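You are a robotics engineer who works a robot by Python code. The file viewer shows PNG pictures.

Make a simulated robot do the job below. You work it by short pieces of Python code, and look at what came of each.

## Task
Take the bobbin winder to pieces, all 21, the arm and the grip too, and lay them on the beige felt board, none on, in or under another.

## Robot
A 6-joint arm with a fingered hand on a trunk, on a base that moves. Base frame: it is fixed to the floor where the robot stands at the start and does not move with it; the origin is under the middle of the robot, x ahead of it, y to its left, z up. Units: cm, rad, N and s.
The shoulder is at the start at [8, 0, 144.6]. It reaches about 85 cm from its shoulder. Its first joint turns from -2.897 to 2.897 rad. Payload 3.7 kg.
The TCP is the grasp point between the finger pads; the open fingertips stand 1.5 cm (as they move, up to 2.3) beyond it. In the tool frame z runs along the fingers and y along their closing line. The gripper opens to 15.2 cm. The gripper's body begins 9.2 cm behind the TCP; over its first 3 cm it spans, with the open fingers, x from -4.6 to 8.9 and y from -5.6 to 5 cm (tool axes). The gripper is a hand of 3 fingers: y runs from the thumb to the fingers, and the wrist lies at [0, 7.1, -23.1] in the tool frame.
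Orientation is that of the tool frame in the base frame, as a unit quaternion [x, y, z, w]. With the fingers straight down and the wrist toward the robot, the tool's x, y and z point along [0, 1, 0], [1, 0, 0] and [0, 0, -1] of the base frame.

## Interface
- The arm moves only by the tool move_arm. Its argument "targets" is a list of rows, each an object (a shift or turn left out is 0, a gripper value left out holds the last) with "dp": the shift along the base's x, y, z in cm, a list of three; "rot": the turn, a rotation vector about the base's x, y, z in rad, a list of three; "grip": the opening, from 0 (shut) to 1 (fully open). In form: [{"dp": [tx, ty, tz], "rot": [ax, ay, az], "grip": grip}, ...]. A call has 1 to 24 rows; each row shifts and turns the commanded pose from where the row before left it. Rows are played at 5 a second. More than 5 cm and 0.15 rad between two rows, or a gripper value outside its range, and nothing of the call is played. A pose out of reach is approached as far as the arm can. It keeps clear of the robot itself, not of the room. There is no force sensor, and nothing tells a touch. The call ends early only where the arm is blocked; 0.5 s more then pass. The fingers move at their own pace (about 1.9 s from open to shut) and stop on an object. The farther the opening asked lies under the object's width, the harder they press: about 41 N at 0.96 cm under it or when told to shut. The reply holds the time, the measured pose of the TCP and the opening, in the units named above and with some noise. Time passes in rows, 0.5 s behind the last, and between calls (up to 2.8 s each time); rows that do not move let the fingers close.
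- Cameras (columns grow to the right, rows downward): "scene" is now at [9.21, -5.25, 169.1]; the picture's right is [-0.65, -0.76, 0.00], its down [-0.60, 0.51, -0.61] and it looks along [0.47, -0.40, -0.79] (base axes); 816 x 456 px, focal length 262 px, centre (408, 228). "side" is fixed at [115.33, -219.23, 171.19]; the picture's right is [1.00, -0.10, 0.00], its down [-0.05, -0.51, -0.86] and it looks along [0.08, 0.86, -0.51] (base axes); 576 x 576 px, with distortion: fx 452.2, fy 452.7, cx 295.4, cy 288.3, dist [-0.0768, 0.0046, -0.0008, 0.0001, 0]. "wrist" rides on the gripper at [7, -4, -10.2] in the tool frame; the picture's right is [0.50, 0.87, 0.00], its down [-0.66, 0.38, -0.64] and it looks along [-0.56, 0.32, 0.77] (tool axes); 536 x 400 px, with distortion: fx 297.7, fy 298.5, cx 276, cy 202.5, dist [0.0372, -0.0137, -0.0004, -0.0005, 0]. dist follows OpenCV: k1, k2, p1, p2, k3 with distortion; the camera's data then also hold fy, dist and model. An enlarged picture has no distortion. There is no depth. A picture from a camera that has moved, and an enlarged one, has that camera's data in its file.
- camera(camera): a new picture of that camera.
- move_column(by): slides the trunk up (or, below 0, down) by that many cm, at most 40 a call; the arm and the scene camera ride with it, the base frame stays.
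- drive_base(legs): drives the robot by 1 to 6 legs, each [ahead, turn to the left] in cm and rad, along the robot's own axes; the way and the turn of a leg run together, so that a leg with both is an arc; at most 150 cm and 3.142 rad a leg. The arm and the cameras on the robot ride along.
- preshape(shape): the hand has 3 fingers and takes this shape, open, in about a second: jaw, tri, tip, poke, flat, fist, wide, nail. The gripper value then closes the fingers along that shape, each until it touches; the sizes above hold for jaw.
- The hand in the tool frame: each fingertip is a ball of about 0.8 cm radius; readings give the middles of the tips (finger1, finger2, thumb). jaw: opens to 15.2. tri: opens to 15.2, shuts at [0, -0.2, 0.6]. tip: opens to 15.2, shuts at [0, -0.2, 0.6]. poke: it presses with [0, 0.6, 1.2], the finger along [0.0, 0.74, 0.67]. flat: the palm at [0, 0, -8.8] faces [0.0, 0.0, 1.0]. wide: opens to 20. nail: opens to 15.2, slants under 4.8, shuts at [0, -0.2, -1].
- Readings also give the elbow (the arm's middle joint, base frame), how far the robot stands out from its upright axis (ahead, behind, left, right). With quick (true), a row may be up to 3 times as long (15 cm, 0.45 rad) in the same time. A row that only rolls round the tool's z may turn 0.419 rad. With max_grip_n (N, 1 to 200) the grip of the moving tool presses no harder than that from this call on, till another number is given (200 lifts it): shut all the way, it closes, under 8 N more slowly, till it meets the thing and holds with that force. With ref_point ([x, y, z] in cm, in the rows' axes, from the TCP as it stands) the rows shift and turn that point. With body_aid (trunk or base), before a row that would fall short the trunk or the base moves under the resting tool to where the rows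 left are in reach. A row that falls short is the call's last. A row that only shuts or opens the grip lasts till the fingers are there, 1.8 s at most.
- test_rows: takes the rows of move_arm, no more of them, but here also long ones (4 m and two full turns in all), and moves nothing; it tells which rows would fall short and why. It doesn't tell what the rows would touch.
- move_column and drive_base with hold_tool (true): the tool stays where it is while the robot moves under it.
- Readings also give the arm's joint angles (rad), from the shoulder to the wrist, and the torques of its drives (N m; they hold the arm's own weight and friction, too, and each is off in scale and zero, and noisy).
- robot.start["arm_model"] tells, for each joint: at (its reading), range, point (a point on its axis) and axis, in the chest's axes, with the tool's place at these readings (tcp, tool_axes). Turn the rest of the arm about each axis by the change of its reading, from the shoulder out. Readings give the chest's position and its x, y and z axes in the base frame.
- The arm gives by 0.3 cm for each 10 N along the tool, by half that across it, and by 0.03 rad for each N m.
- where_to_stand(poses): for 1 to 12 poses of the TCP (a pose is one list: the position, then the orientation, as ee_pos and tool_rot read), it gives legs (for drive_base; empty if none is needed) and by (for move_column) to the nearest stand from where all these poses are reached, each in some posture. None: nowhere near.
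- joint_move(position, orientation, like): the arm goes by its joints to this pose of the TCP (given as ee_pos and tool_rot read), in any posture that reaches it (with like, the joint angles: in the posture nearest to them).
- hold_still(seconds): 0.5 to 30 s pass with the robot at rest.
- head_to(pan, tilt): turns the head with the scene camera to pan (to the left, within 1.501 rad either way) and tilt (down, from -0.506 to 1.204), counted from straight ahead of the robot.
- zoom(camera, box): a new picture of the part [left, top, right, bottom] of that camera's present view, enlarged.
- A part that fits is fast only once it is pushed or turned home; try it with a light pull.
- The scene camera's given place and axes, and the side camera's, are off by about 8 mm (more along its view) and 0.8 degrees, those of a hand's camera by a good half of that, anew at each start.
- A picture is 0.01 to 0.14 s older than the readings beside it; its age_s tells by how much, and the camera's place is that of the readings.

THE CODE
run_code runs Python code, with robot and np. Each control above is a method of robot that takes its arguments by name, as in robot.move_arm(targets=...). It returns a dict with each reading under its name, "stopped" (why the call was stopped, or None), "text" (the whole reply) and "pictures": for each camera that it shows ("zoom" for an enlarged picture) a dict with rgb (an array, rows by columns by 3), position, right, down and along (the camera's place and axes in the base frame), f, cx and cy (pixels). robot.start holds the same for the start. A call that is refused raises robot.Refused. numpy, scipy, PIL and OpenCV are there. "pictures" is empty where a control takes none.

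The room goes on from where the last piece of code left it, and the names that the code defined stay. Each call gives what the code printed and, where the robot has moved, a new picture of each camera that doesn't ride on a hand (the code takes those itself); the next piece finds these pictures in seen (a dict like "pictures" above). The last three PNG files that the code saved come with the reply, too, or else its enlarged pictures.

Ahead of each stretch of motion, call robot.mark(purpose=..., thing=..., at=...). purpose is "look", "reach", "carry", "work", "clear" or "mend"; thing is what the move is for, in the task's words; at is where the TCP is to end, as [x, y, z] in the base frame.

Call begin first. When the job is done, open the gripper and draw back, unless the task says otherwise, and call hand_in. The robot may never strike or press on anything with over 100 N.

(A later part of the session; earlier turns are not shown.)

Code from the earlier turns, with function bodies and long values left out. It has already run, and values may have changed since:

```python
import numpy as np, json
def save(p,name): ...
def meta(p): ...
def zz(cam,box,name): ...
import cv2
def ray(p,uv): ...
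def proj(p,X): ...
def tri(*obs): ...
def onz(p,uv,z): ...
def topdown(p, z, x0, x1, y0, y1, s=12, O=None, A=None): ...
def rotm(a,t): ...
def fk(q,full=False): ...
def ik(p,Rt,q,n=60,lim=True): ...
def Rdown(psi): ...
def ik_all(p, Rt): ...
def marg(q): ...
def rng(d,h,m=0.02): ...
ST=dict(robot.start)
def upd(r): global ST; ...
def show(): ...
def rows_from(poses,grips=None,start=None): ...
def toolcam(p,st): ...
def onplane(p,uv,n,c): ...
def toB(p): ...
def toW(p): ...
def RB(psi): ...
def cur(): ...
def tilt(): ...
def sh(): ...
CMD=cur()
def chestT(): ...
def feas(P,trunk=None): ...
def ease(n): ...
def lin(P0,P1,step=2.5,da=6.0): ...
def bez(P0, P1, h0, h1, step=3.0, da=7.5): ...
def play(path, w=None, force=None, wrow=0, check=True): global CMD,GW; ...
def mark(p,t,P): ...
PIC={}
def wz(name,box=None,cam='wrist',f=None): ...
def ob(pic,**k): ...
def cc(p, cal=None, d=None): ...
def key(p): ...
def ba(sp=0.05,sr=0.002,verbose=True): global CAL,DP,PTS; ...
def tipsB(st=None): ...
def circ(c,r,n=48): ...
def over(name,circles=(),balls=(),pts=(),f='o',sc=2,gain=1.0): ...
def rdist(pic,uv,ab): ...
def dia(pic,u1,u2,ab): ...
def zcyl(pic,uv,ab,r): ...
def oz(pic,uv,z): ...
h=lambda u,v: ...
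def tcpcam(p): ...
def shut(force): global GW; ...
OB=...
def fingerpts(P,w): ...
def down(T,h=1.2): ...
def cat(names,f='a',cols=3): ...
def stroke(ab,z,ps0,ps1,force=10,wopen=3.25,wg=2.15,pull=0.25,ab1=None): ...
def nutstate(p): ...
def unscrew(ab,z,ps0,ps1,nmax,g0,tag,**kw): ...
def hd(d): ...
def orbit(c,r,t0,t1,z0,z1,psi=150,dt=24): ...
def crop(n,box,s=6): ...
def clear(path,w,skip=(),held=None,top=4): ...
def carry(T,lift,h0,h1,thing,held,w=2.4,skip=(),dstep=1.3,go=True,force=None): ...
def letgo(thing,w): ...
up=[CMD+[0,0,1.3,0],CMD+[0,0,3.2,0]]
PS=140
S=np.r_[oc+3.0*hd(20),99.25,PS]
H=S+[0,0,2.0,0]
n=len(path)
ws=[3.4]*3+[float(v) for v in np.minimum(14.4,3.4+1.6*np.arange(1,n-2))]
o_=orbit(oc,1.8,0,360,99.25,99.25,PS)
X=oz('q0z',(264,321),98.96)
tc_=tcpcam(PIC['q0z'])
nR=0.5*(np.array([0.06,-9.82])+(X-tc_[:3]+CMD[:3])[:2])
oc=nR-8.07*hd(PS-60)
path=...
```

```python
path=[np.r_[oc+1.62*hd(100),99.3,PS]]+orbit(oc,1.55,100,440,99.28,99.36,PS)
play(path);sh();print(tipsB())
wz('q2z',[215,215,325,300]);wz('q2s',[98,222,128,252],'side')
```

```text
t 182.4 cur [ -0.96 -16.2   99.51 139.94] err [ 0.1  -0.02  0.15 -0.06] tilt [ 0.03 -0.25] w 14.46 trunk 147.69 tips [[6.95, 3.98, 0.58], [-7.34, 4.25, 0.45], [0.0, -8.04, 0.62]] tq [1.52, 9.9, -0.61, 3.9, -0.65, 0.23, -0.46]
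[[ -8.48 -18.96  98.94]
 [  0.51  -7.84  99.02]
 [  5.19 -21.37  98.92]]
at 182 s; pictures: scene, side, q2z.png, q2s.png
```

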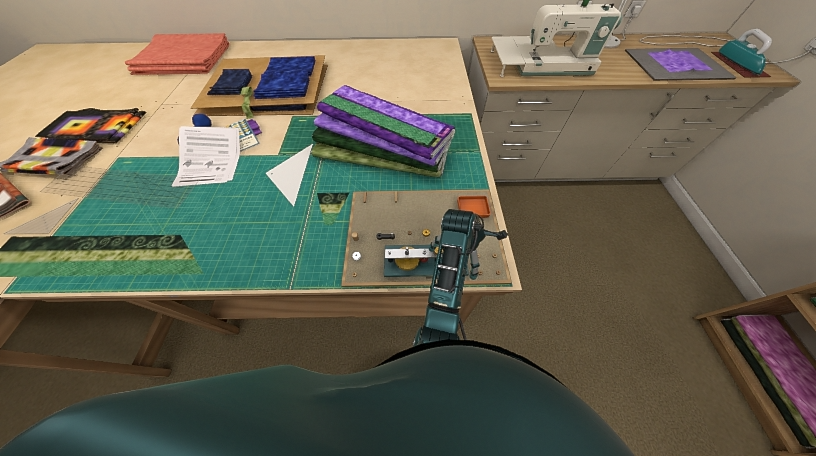

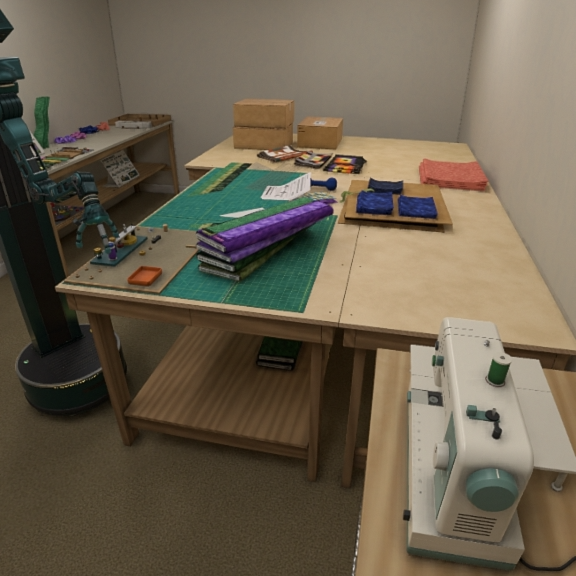

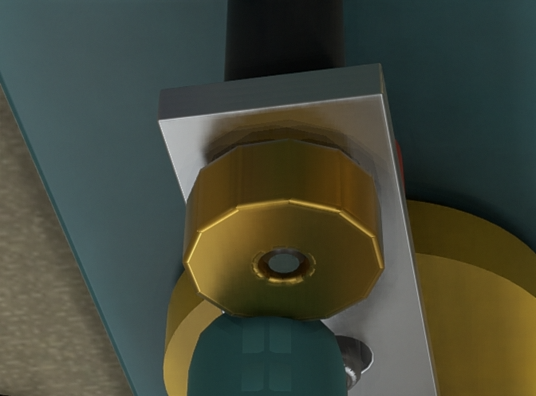

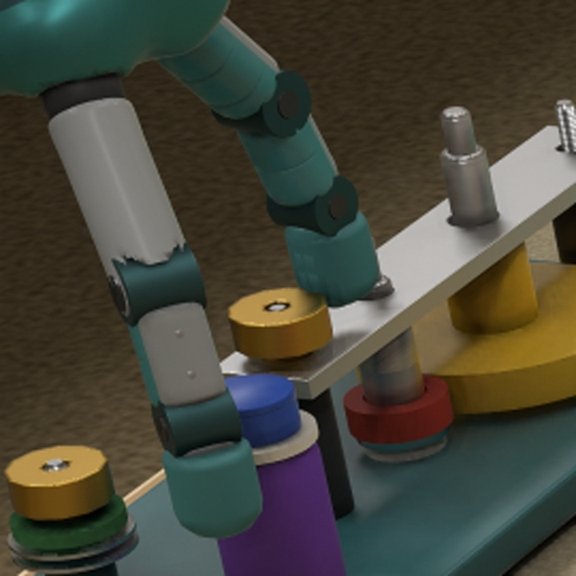

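```python
def rise(n0,n1,box=(268,322,335,365)):
    x0,y0,x1,y1=box;g=lambda n:cv2.resize(PIC[n]['rgb'].astype(np.float32)[...,0]-PIC[n]['rgb'].astype(np.float32)[...,2],None,fx=4,fy=4,interpolation=cv2.INTER_CUBIC)
    a=g(n0)[4*y0:4*y1,4*x0:4*x1];b=g(n1)[4*(y0-35):4*(y1+5),4*(x0-10):4*(x1+10)]
    m=cv2.matchTemplate(b,a,cv2.TM_CCOEFF_NORMED);j=np.unravel_index(m.argmax(),m.shape)
    return round((35-j[0]/4)/45.5,3),(j[1]/4-10),round(float(m.max()),2)
print(rise('q1s','q0s',(290,322,335,365)),rise('q1s','q2s'))
path=orbit(oc,1.55,80,440,99.1,99.22,PS)
play(path);sh();print(tipsB())
wz('q3z',[215,215,325,300]);wz('q3s',[98,222,128,252],'side');print(rise('q1s','q3s'))
```

```text
(np.float64(0.005), np.float64(0.0), 1.0) (np.float64(0.044), np.float64(0.0), 0.99)
t 185.9 cur [ -0.98 -16.14  99.31 139.94] err [ 0.09  0.04  0.09 -0.06] tilt [ 0.09 -0.35] w 14.43 trunk 147.69 tips [[6.95, 3.98, 0.58], [-7.21, 4.14, 0.52], [0.0, -8.04, 0.62]] tq [1.35, 10.07, -0.67, 4.09, -0.76, 0.24, -0.42]
[[ -8.5  -18.9   98.73]
 [  0.49  -7.96  98.74]
 [  5.18 -21.32  98.73]]
(np.float64(0.077), np.float64(-0.5), 0.99)
at 186 s; pictures: scene, side, q3z.png, q3s.png
```

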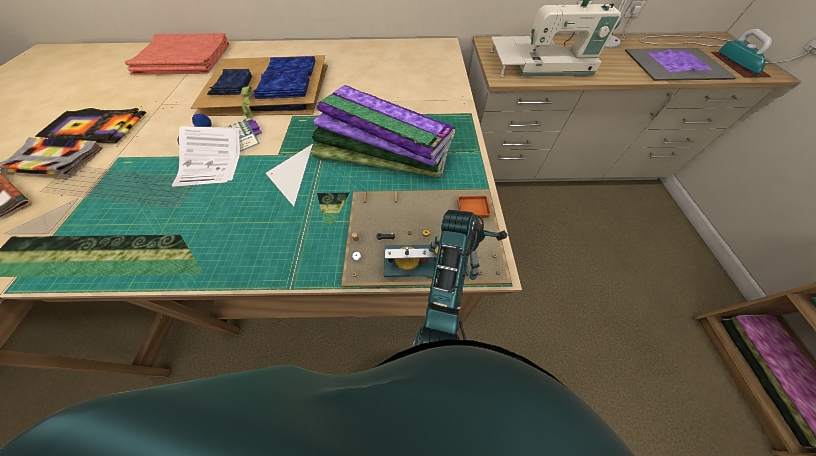

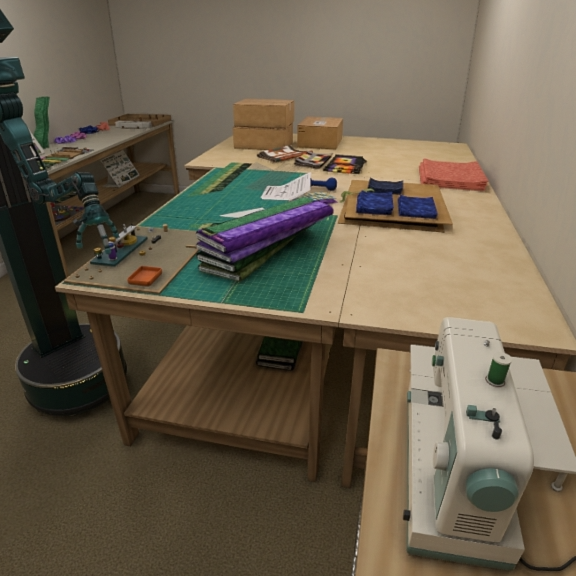

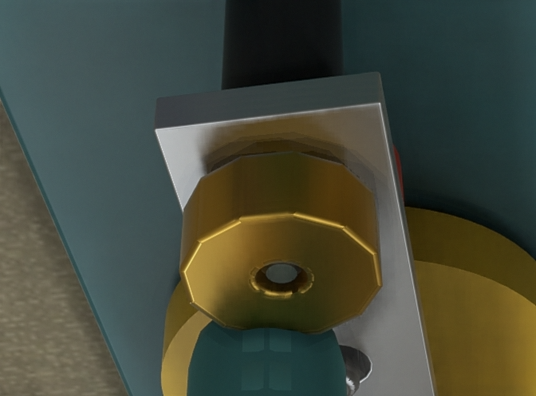

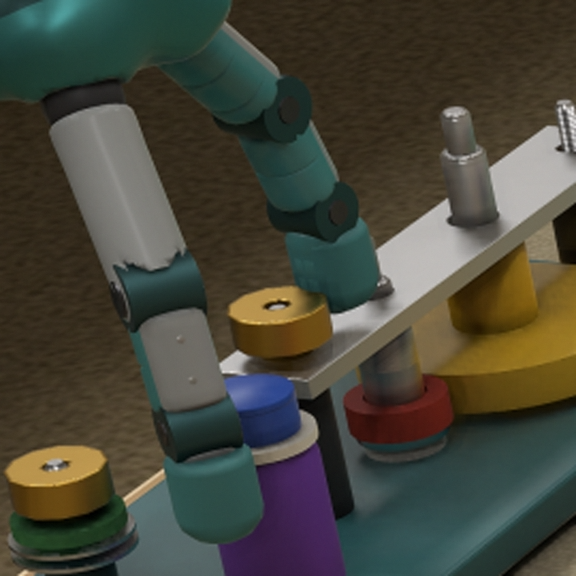

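```python
path=orbit(oc,1.3,80,440,99.15,99.25,PS)
play(path,force=40);sh();print(tipsB())
wz('q4z',[215,215,325,300]);wz('q4s',[98,222,128,252],'side');print(rise('q1s','q4s'))
```

```text
t 189.4 cur [ -0.89 -16.45  99.57 139.91] err [ 0.22 -0.03  0.32 -0.09] tilt [-0.03 -0.16] w 14.53 trunk 147.62 tips [[6.95, 3.98, 0.58], [-7.34, 4.28, 0.38], [0.0, -8.04, 0.62]] tq [1.86, 9.5, -0.68, 4.06, -0.83, 0.22, -0.58]
[[ -8.41 -19.2   99.  ]
 [  0.56  -8.08  99.17]
 [  5.26 -21.63  98.96]]
(np.float64(0.121), np.float64(-1.0), 0.99)
at 189 s; pictures: scene, side, q4z.png, q4s.png
```

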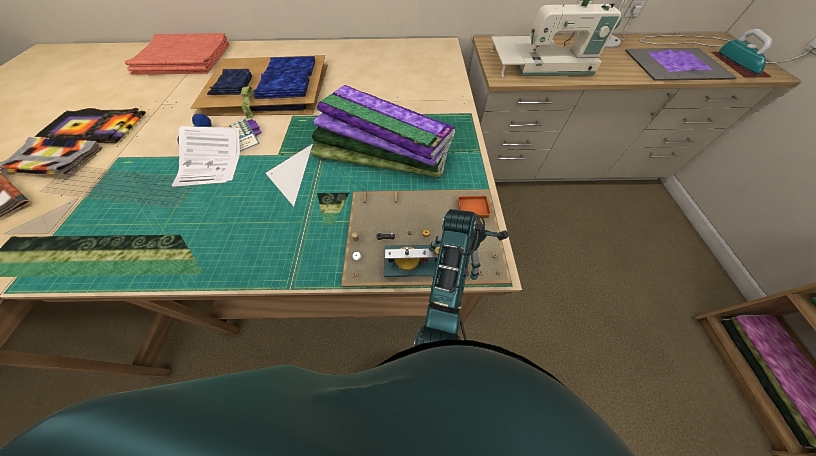

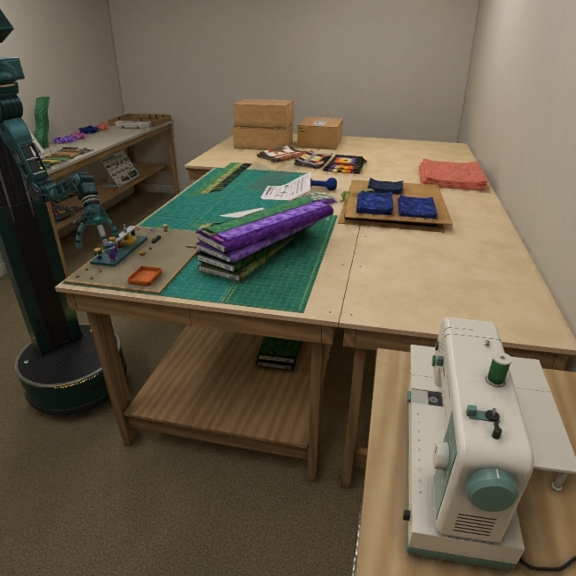

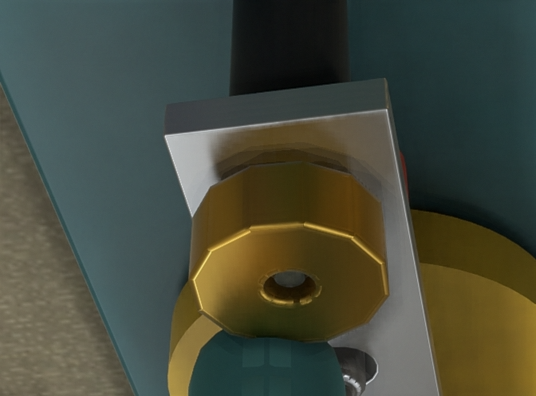

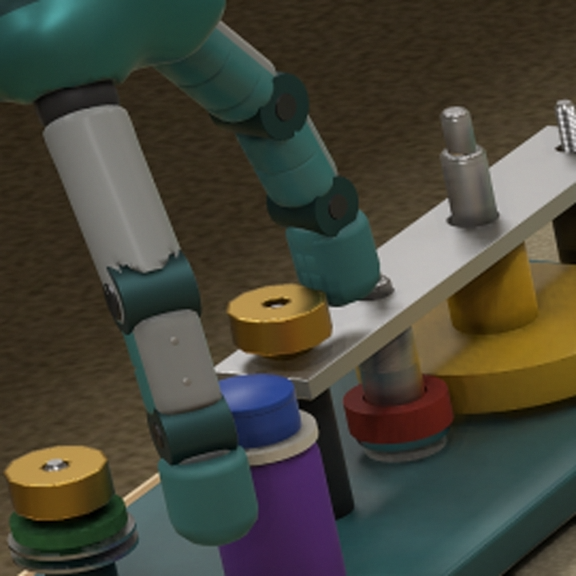

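```python
t=80
for k in range(4):
    play(orbit(oc,1.55,t,t+90,99.15,99.15,PS,22.5));t+=90
    tb=tipsB()[1];wz('q5s',[98,222,128,252],'side',f='t');wz('q5z%d'%k,[200,195,340,320],f='t');PIC['q5s%d'%k]=PIC['q5s']
    print(t%360,'tip-nut',tb-np.r_[nR,0],np.linalg.norm(tb[:2]-nR).round(2),ST['fingertips'][1],ST['joint torques'],rise('q1s','q5s'))
cat(['q5z%d'%k for k in range(4)],'a',2);cat(['q5s%d'%k for k in range(4)],'b',2)
```

```text
170 tip-nut [-2.04 -0.33 98.55] 2.06 [-6.31, 3.69, 0.79] [0.86, 11.04, -0.69, 4.52, -0.56, 1.14, 0.03] (np.float64(0.137), np.float64(-1.5), 0.99)
260 tip-nut [-0.41 -2.07 98.6 ] 2.11 [-6.68, 3.74, 0.69] [-1.28, 10.34, -0.75, 4.59, 0.41, 0.59, 0.18] (np.float64(0.192), np.float64(6.25), 0.83)
350 tip-nut [ 1.87 -0.05 98.71] 1.87 [-7.46, 4.28, 0.5] [-0.93, 9.13, -0.68, 4.18, 0.05, -0.06, -0.28] (np.float64(0.011), np.float64(-10.0), 0.6)
80 tip-nut [ 0.29  1.71 98.81] 1.74 [-7.18, 4.16, 0.56] [1.43, 9.67, -0.71, 4.27, -0.8, 0.37, -0.49] (np.float64(0.181), np.float64(-1.75), 0.99)
at 195 s; pictures: scene, side, t.png, a.png, b.png
```

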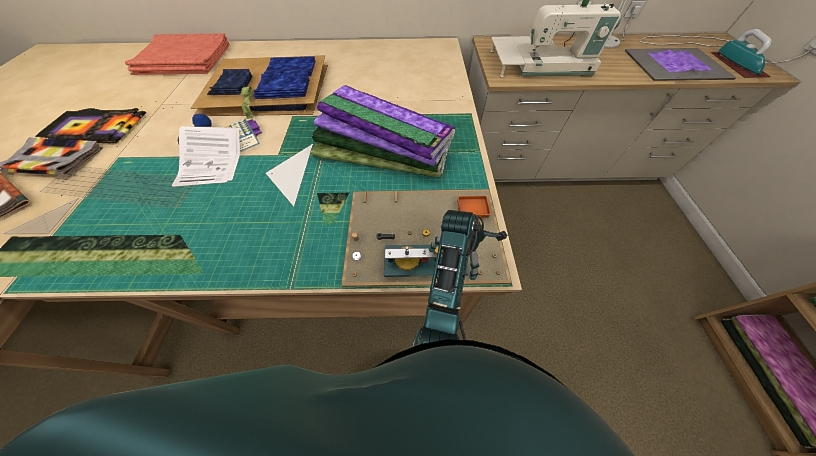

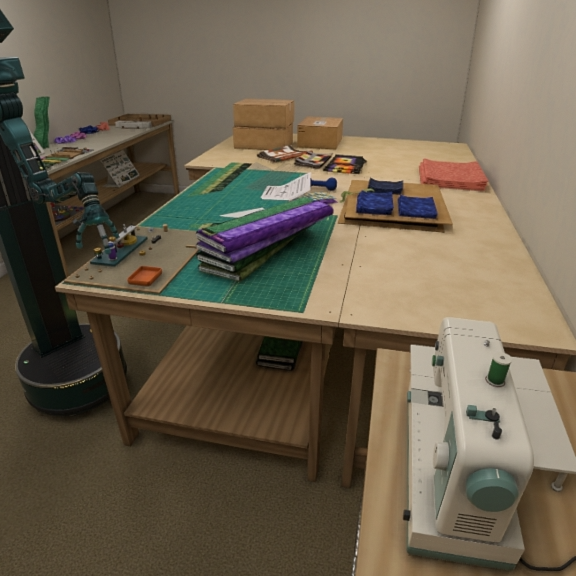

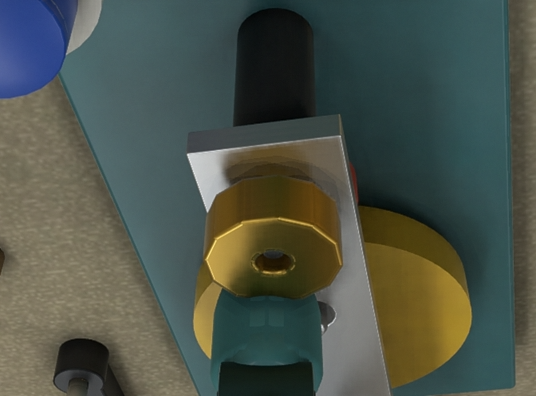

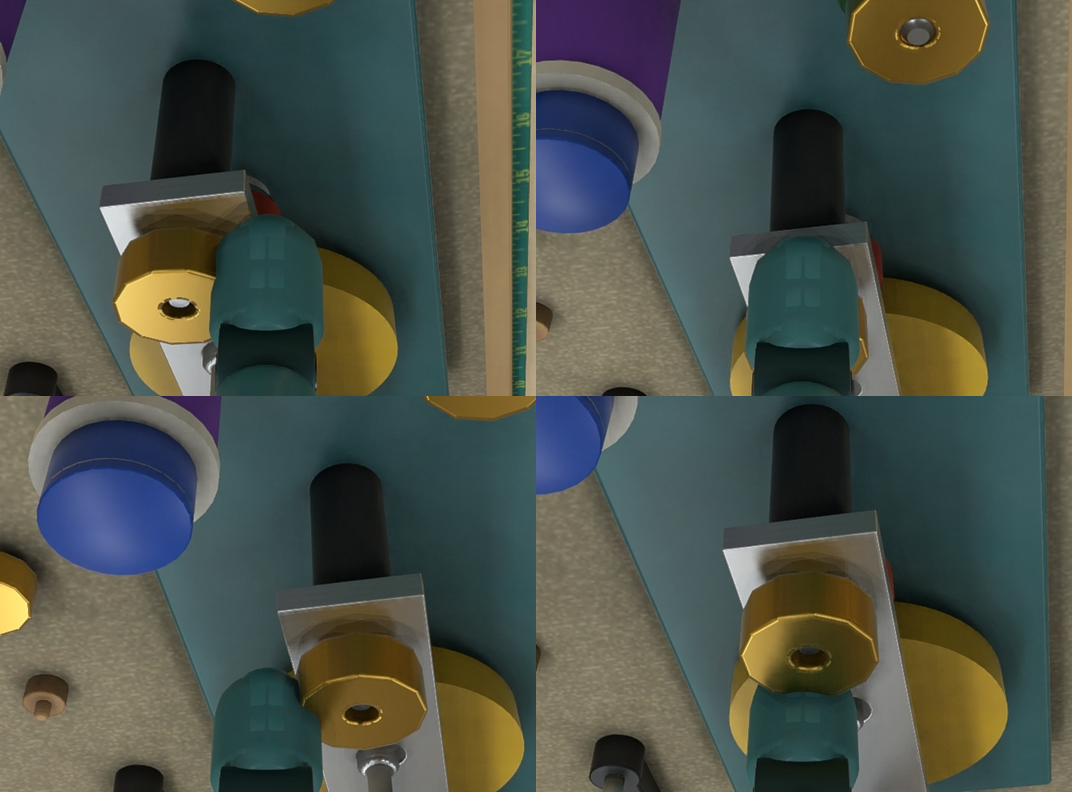

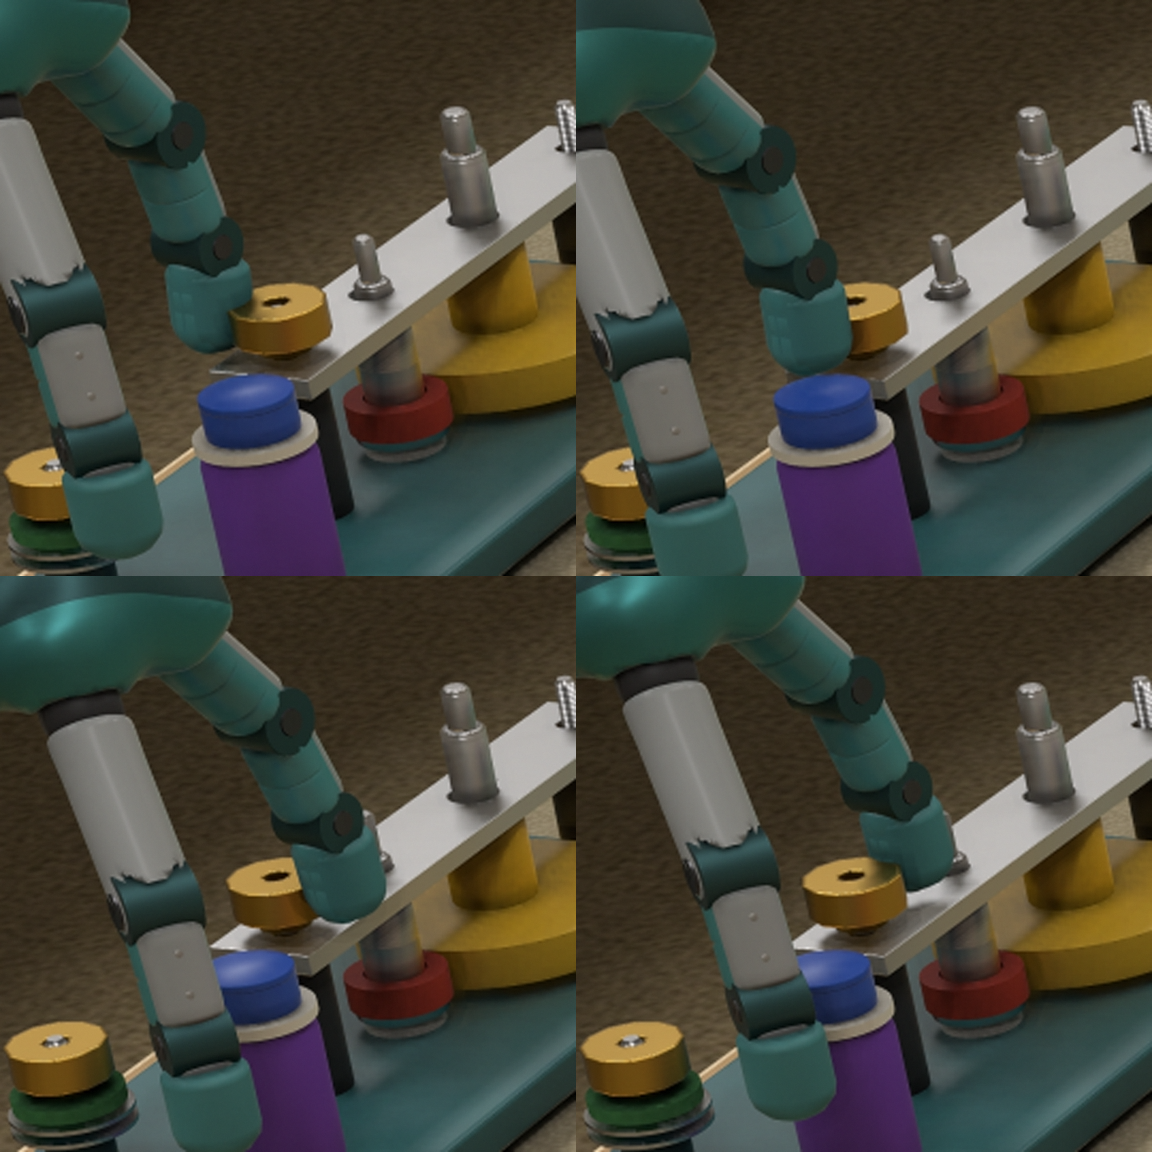

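```python
h_=0.18
for k in range(4):
    no=2 if h_<0.3 else 1
    play(orbit(oc,1.55,80,80+360*no,98.98+h_,98.98+h_+0.045*no,PS,30 if no==2 else 24))
    wz('q6s',[98,222,128,252],'side');h2=rise('q1s','q6s');print(no,h2,ST['fingertips'][1],cur()-CMD)
    if h2[0]<h_+0.012 or h2[0]>0.405:h_=h2[0];break
    h_=h2[0]
wz('q6z',[215,215,325,300])
```

```text
2 (np.float64(0.264), np.float64(-2.75), 0.98) [-7.25, 4.21, 0.49] [ 0.07  0.03  0.06 -0.09]
2 (np.float64(0.291), np.float64(-5.5), 0.97) [-7.25, 4.21, 0.49] [-0.02  0.09  0.07 -0.09]
2 (np.float64(0.28), np.float64(-5.0), 0.97) [-7.21, 4.21, 0.58] [-0.03  0.14 -0.   -0.09]
at 211 s; pictures: scene, side, q6s.png, q6z.png
```

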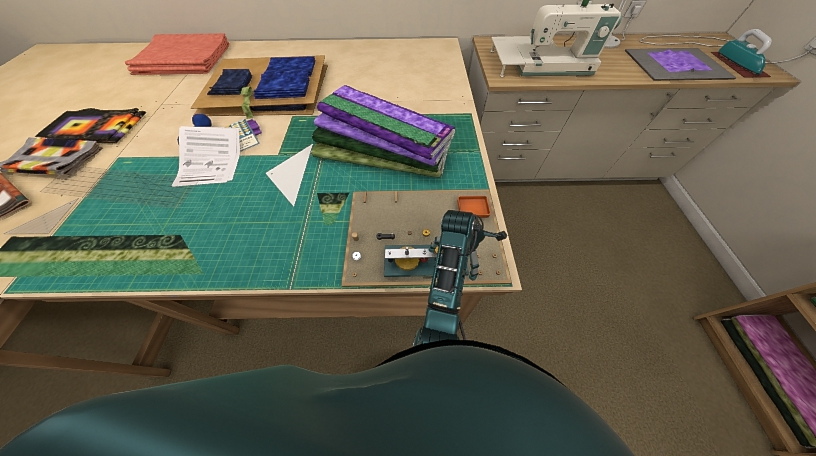

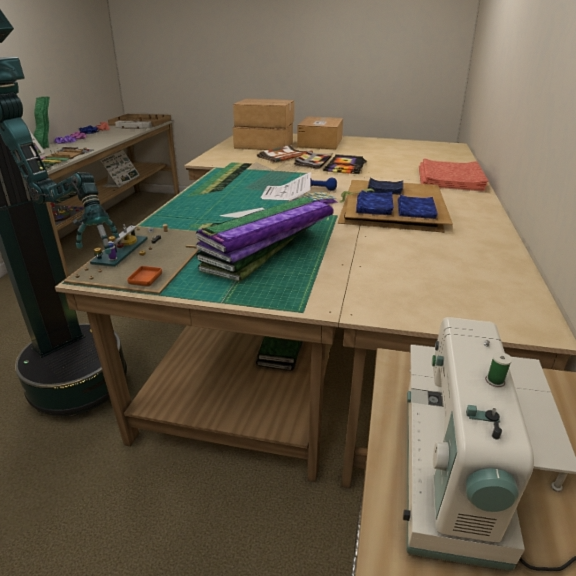

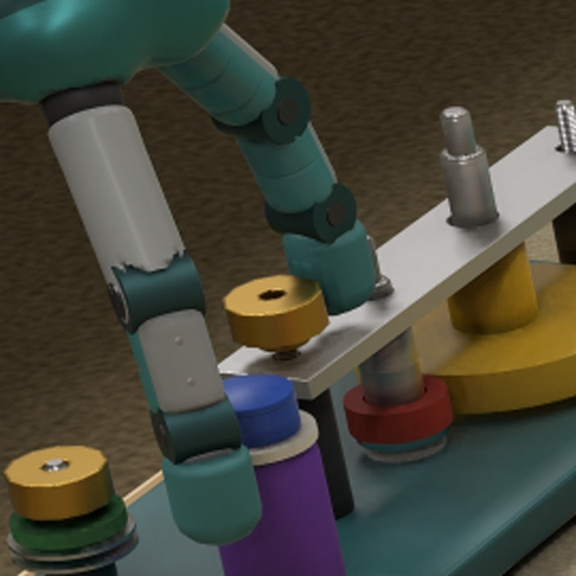

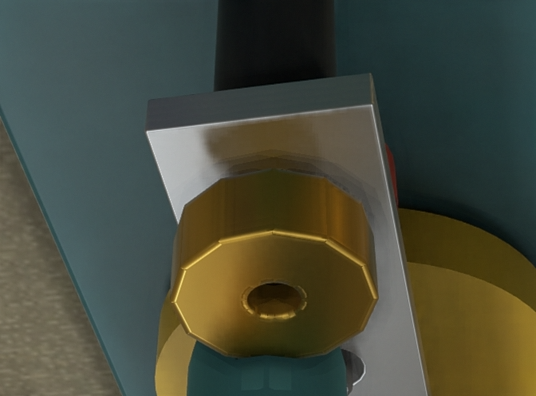

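```python
OB['spool']=(3.13,-16.2,1.55,98.45);OB['cap']=(3.13,-16.2,1.2,99.55);OB['spin']=(0.1,-5.44,0.28,99.12);OB['nutR']=(0.06,-9.82,1.35,99.35)
for ps in(110,115,120,125,130,135):print(ps,clear([np.r_[nR,99.42,ps]],3.5,skip=('nutR','bridge'),top=2))
G=np.r_[0.07,-9.8,99.42,122]
P1=CMD+[0.12,0.7,0.25,0];H=G+[0,0,1.9,0]
path=[P1]+bez(P1+[0,0,0,0],H,4.5,2.2,1.3)+[G+[0,0,0.8,0],G];n=len(path)
ws=[14.4,14.4]+[float(v) for v in np.maximum(3.6,14.4-1.55*np.arange(1,n-1))]
for P_,wi in zip(path,ws):print(P_,round(wi,1),clear([P_],wi,top=2,skip=('bridge',)),clear([P_],min(14.4,wi+1.5),top=1,skip=('bridge',)),round(feas(P_),2))
```

```text
110 [('cap', 0.68), ('spool', 1.04)]
115 [('cap', 0.63), ('spool', 1.01)]
120 [('cap', 0.67), ('spin', 0.94)]
125 [('spin', 0.63), ('cap', 0.77)]
130 [('spin', 0.33), ('cap', 0.95)]
135 [('spin', 0.06), ('cap', 1.18)]
[ -0.95 -15.47  99.61 140.  ] 14.4 [('nutR', 0.11), ('spin', 0.12)] [('nutR', 0.11)] 0.29
[ -0.92 -15.31 100.83 139.48] 14.4 [('nutR', 0.59), ('spin', 1.08)] [('nutR', 0.59)] 0.29
[ -0.82 -14.75 101.91 137.69] 12.8 [('nutR', 1.35), ('spin', 2.15)] [('nutR', 1.75)] 0.33
[ -0.65 -13.8  102.66 134.67] 11.3 [('cap', 1.94), ('nutR', 2.12)] [('cap', 2.29)] 0.39
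[ -0.44 -12.63 102.98 130.98] 9.8 [('cap', 2.03), ('nutR', 2.6)] [('cap', 2.04)] 0.47
[ -0.22 -11.43 102.9  127.16] 8.2 [('cap', 1.95), ('nutR', 2.75)] [('cap', 1.95)] 0.44
[ -0.03 -10.34 102.38 123.71] 6.7 [('cap', 1.82), ('spin', 2.41)] [('cap', 1.52)] 0.42
[  0.07  -9.8  101.32 122.  ] 5.1 [('cap', 1.49), ('spin', 1.61)] [('cap', 1.14)] 0.43
[  0.07  -9.8  100.22 122.  ] 3.6 [('nutR', 0.47), ('cap', 1.02)] [('cap', 0.54)] 0.46
[  0.07  -9.8   99.42 122.  ] 3.6 [('nutR', 0.44), ('cap', 0.61)] [('cap', -0.03)] 0.49
at 211 s; pictures: none, as the robot has not moved
```

```python
mark('reach','right nut',G)
ws[2:]=[12.6,11.0,9.4,7.8,6.2,4.6,3.6,3.5]
play(path+[G,G],w=ws+[None,2.1],force=10);sh()
mark('work','right nut',G+[0,0,2,0])
play(lin(CMD,CMD+[0,0,0.5,6],0.25));sh()
wz('q7z',[215,145,335,235]);wz('q7s',[98,222,128,252],'side')
```

```text
t 214.8 cur [ -0.4  -10.04  99.27 121.88] err [-0.47 -0.24 -0.15 -0.12] tilt [-0.42 -0.19] w 4.25 trunk 147.57 tips [[1.15, 0.71, 0.54], [-4.62, 2.75, 0.82], [-0.04, -1.73, 0.28]] tq [-1.6, 13.29, -0.62, 5.35, 0.53, 1.44, 0.48]
t 215.5 cur [ -0.45 -10.13  99.6  127.57] err [-0.52 -0.33 -0.32 -0.43] tilt [-0.76 -0.52] w 4.17 trunk 147.46 tips [[1.15, 0.71, 0.54], [-4.61, 2.68, 0.74], [-0.08, -1.64, 0.41]] tq [-2.74, 13.75, -0.59, 6.39, 0.74, 1.69, 0.54]
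at 216 s; pictures: scene, side, q7z.png, q7s.png
```

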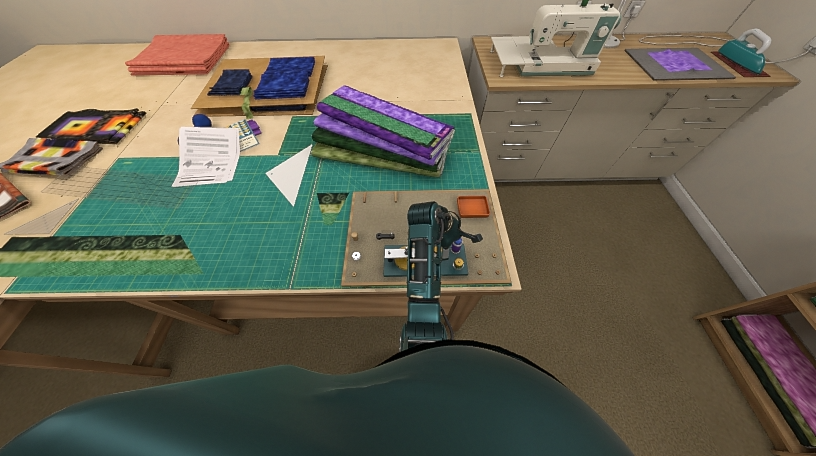

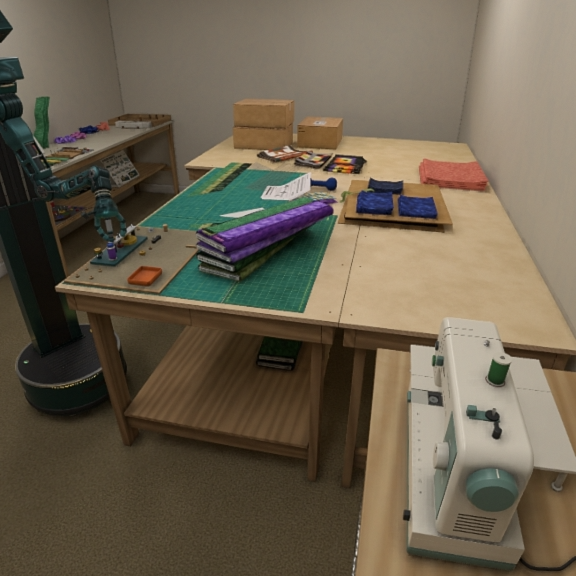

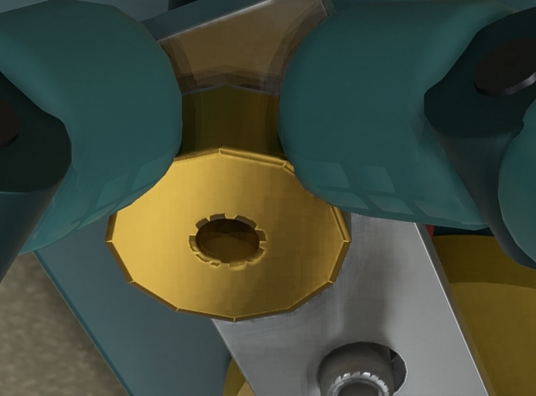

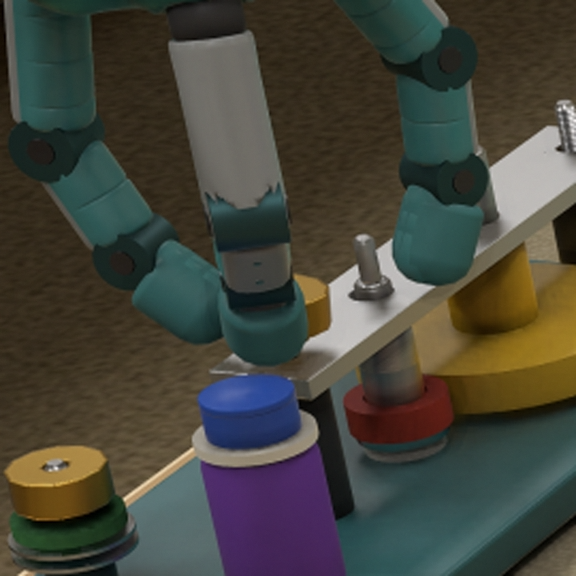

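```python
mark('mend','right nut',G)
play([CMD+[0,0,-0.25,-3],G],w=3.6);sh()
wz('q8z',[185,115,365,295]);wz('q8s',[98,222,128,252],'side')
```

```text
t 216.3 cur [ -0.33 -10.08  99.36 122.12] err [-0.4  -0.28 -0.06  0.12] tilt [-0.33 -0.66] w 4.18 trunk 147.56 tips [[1.08, 0.7, 0.49], [-4.61, 2.68, 0.74], [-0.08, -1.64, 0.41]] tq [-2.87, 12.79, -0.76, 5.0, 0.9, 1.7, 0.76]
at 216 s; pictures: scene, side, q8z.png, q8s.png
```

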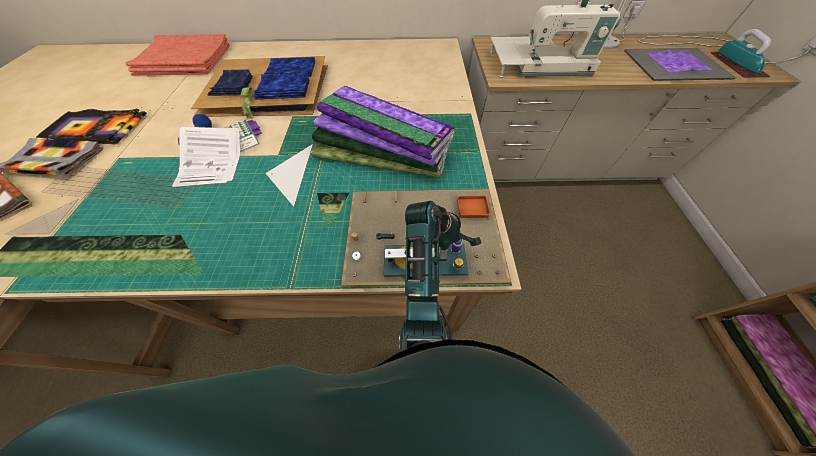

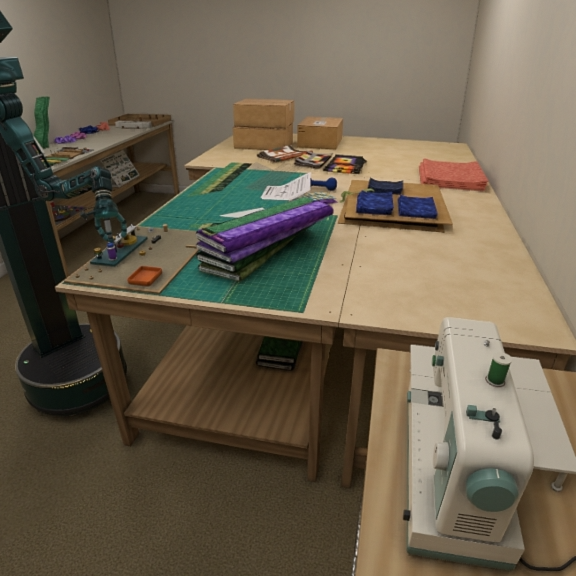

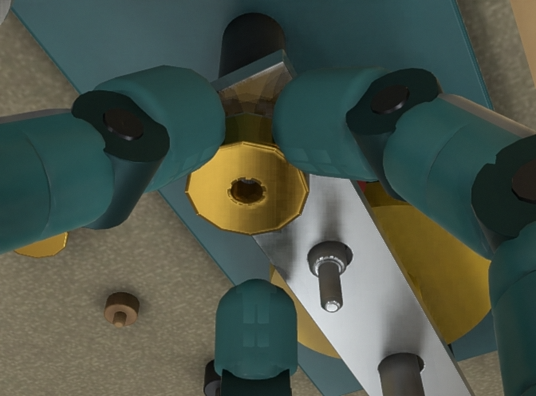

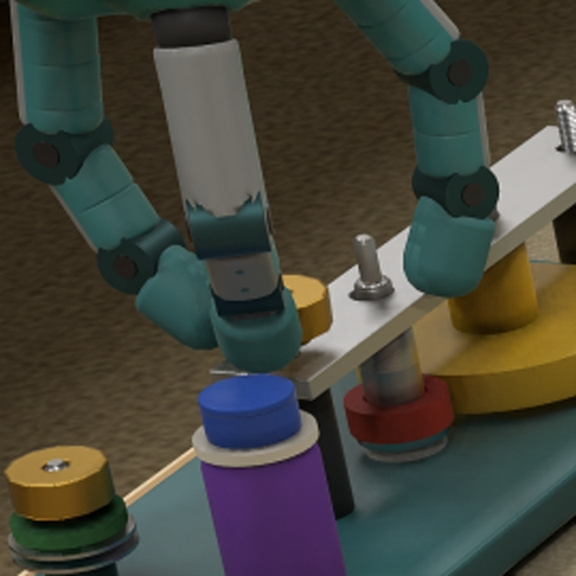

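```python
play([G],w=4.75);sh()
wz('q9z',[185,115,365,295]);wz('q9s',[98,222,128,252],'side')
```

```text
t 217.4 cur [ -0.1   -9.86  99.32 122.1 ] err [-0.17 -0.06 -0.1   0.1 ] tilt [-0.42 -0.19] w 4.39 trunk 147.44 tips [[1.61, 0.93, 0.6], [-4.56, 2.61, 0.8], [0.02, -1.93, 0.41]] tq [-0.11, 11.53, -0.84, 4.47, -0.14, 0.69, 0.0]
at 217 s; pictures: scene, side, q9z.png, q9s.png
```

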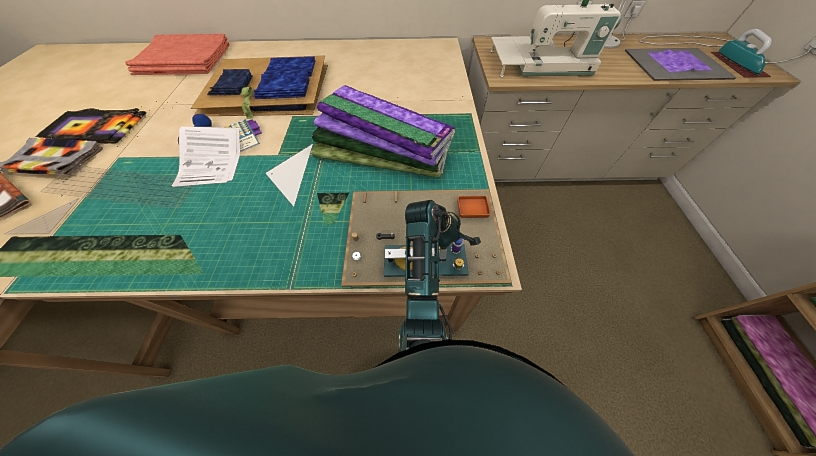

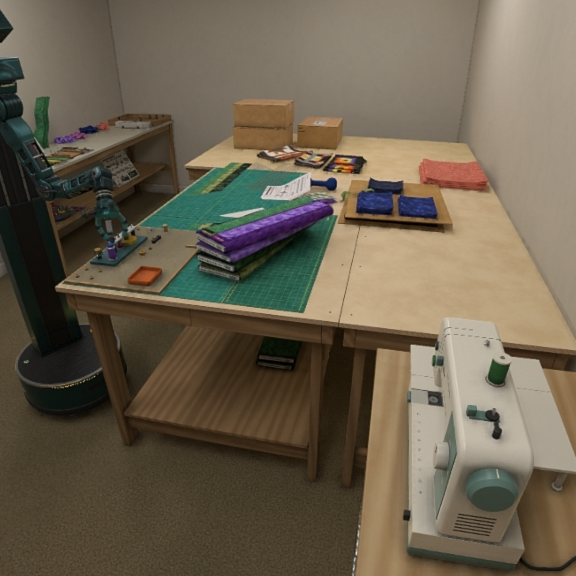

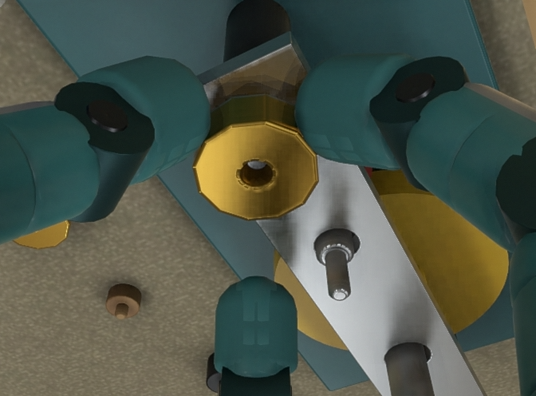

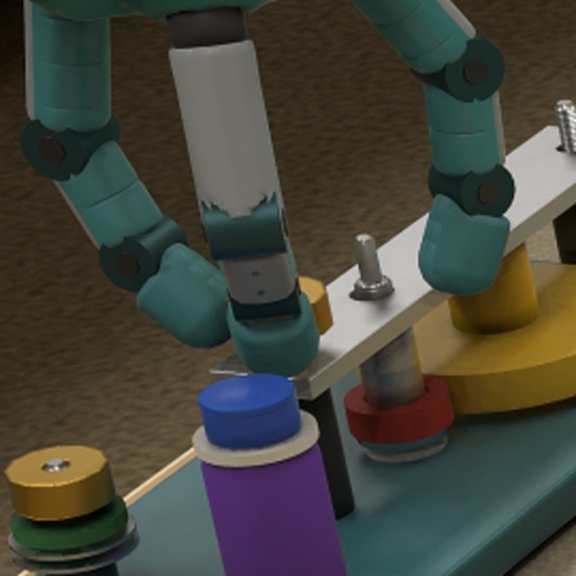

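```python
play([G,G+[0,0,1.0,0],G+[0,0,2.1,0],G+[0,0,2.1,0]],w=[5.4,None,None,9.6]);sh()
play([G+[0,0,2.1,0]],w=3.6);sh()
wz('q10z',[185,85,365,265])
```

```text
t 220.1 cur [  0.02  -9.88 101.4  121.99] err [-0.05 -0.08 -0.12 -0.01] tilt [-0.26 -0.25] w 9.51 trunk 147.61 tips [[4.79, 2.87, 0.58], [-4.82, 2.82, 0.61], [-0.02, -5.55, 0.67]] tq [0.25, 10.6, -0.68, 4.15, -0.48, 0.32, -0.17]
t 222.0 cur [  0.02  -9.88 101.39 121.99] err [-0.05 -0.08 -0.13 -0.01] tilt [-0.42 -0.19] w 3.34 trunk 147.61 tips [[1.9, 1.11, 0.46], [-1.97, 1.23, 0.51], [-0.04, -2.3, 0.55]] tq [0.26, 10.61, -0.67, 4.28, -0.48, 0.31, -0.18]
at 222 s; pictures: scene, side, q10z.png
```

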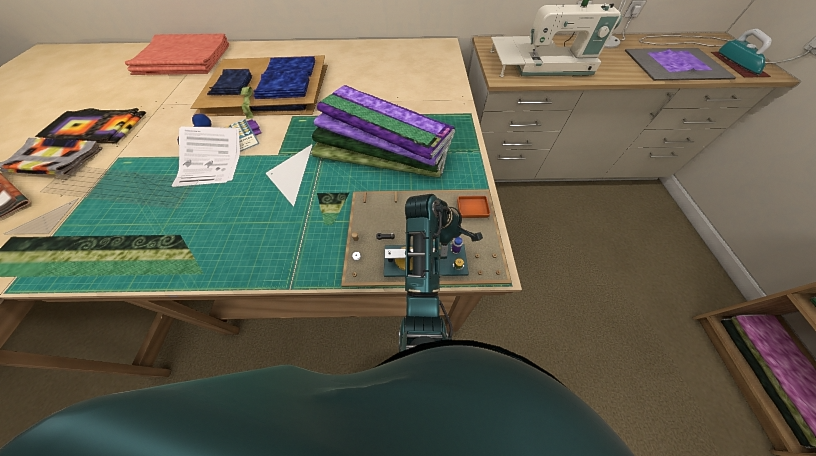

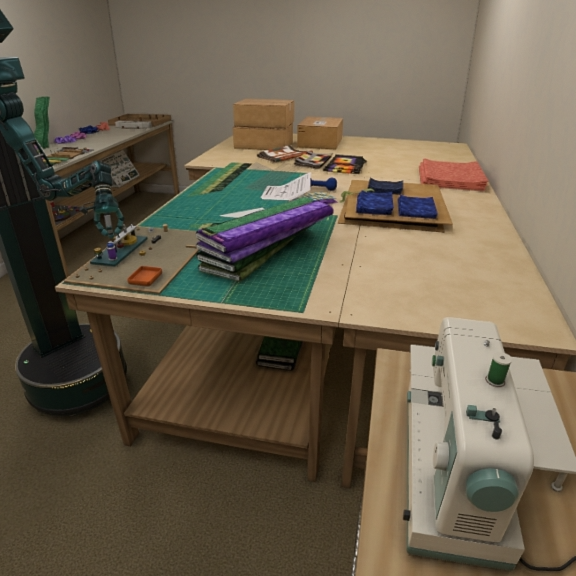

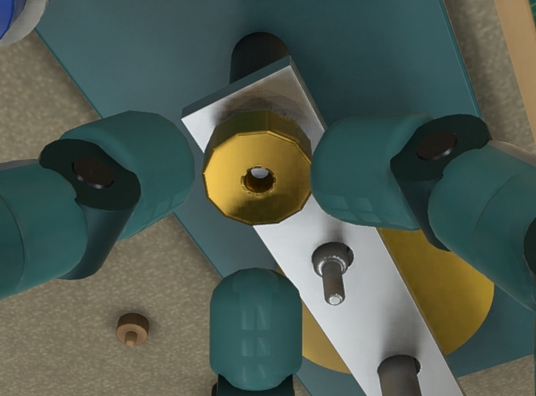

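```python
print(oz('q10z',(259,179),99.27)-tcpcam(PIC['q10z'])[:3]+CMD[:3])
play([G+[0,0,1.2,0],G+[0,0,0.4,0],G,G,G],w=[3.95,None,None,None,2.1],force=10);sh()
mark('work','right nut',G+[0,0,2,0])
play(lin(CMD,CMD+[0,0,0.6,6],0.3));sh()
wz('q11z',[215,145,335,235]);wz('q11s',[98,222,128,252],'side')
```

```text
[ 0.05 -9.77 99.3 ]
t 224.2 cur [  0.02  -9.82  99.41 121.99] err [-0.05 -0.02 -0.01 -0.01] tilt [-0.42 -0.19] w 2.3 trunk 147.61 tips [[1.64, 0.85, 0.6], [-1.62, 0.89, 0.57], [0.03, -1.87, 0.5]] tq [0.46, 10.58, -0.6, 4.43, -0.57, 0.28, -0.22]
t 224.9 cur [  0.09  -9.86  99.93 127.9 ] err [ 0.02 -0.06 -0.09 -0.1 ] tilt [-0.46 -0.11] w 2.34 trunk 147.61 tips [[1.57, 0.88, 0.48], [-1.61, 0.86, 0.46], [0.03, -1.87, 0.5]] tq [0.6, 10.02, -0.68, 4.72, -0.4, 0.4, -0.2]
at 225 s; pictures: scene, side, q11z.png, q11s.png
```

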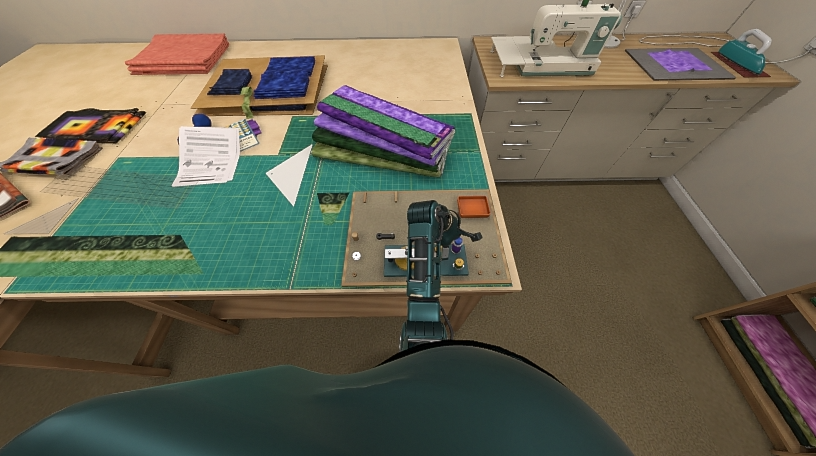

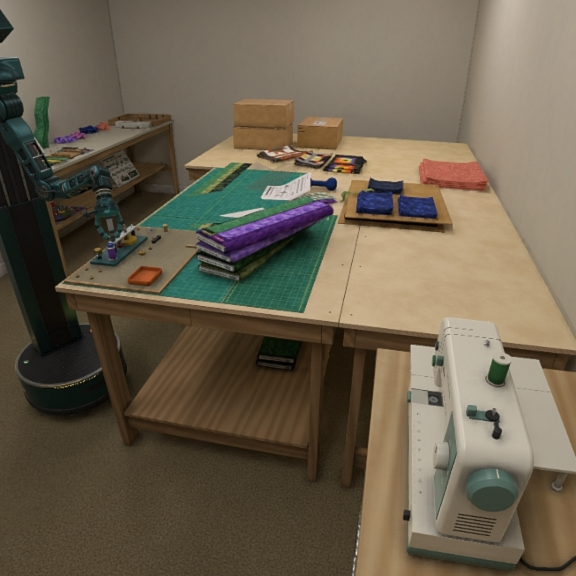

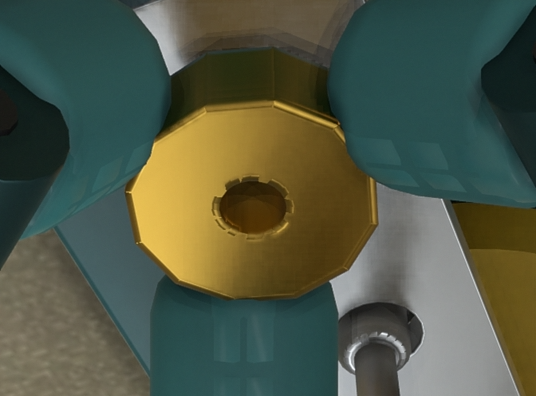

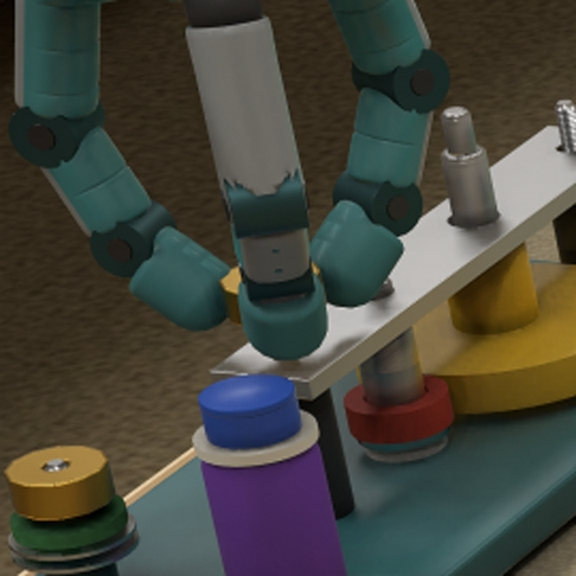

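```python
del OB['nutR'];OB['studR']=(0.07,-9.8,0.3,98.95)
def best(abs_,z,w,skip=(),rng_=range(80,200,5)):
    for a,b in abs_:
        c=[(clear([np.array([a,b,z,ps])],w,skip=skip,top=1)[0],ps) for ps in rng_ if feas(np.array([a,b,z,ps]))>0.08 and feas(np.array([a,b,z+6,ps]))>0.05]
        c.sort(key=lambda t:-t[0][1]);print(a,b,c[:3])
best([(10.6,-12.5),(11,-12.5),(11.5,-12.5),(10.6,-13),(2.3,12.2),(-3,12.5)],92.8,3.4)
```

```text
10.6 -12.5 [(('plate', 0.04), 105), (('plate', -0.03), 110), (('plate', -0.03), 130)]
11 -12.5 [(('plate', 0.37), 105), (('plate', 0.3), 110), (('nutL', 0.28), 130)]
11.5 -12.5 [(('plate', 0.75), 110), (('plate', 0.71), 115), (('plate', 0.71), 125)]
10.6 -13 [(('plate', 0.04), 105), (('plate', 0.04), 135), (('nutL', -0.02), 140)]
2.3 12.2 [(('bobbin', 0.18), 125), (('plate', 0.06), 120), (('bobbin', -0.05), 130)]
-3 12.5 [(('p2', 0.71), 140), (('p2', 0.44), 145), (('bridge10', 0.33), 135)]
at 225 s; pictures: none, as the robot has not moved
```

```python
carry([11.3,-12.6,92.8,125],1.7,3,10,'right nut',(1.3,1.55),skip=('studR',))
letgo('right nut',3.5);OB['nutR']=(11.3,-12.6,1.3,92.65)
G=np.array([0.79,-2.1,97.92,120]);H=G+[0,0,3.2,0]
up=[CMD+[0,0,1.3,0],CMD+[0,0,3.2,0]];path=up+bez(up[-1],H,10,4,3.0);n=len(path)
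ws=[3.5]*3+[float(v) for v in np.minimum(5.8,3.5+0.8*np.arange(1,n-2))]
print(clear(path,3.5,skip=('nutR',)),clear(path[3:]+[G],5.8,skip=('bridge',)))
mark('reach','bridge',G);play(path,w=ws);sh()
wz('br0');wz('br0z',[130,40,410,250]);wz('br0s',[95,200,180,275],'side')
```

```text
carry [('nutL', 0.96), ('plate', 0.99), ('spin', 1.53), ('spool', 1.75)] 11 0.45
t 227.6 cur [ 11.31 -12.7   92.7  124.89] err [ 0.01 -0.1  -0.1  -0.11] tilt [-0.06 -0.41] w 2.27 trunk 147.61 tips [[1.74, 1.05, 0.61], [-1.61, 0.86, 0.46], [0.03, -1.67, 0.58]] tq [0.2, 14.76, -0.73, 4.56, -0.46, 0.13, -0.23]
[('shaft', 0.82), ('shaft2', 0.83), ('plate', 1.35), ('spool', 1.47)] [('shaft', 1.31), ('spin', 1.46), ('shaft2', 1.6), ('wheel', 2.22)]
t 231.0 cur [  0.63  -2.   101.16 120.03] err [-0.16  0.1   0.04  0.03] tilt [ 0.02 -0.62] w 5.9 trunk 147.62 tips [[3.21, 1.95, 0.65], [-3.34, 1.94, 0.52], [-0.04, -3.7, 0.54]] tq [0.83, 11.25, -0.79, 3.98, -0.47, 0.31, -0.16]
at 231 s; pictures: scene, side, br0.png, br0z.png, br0s.png
```

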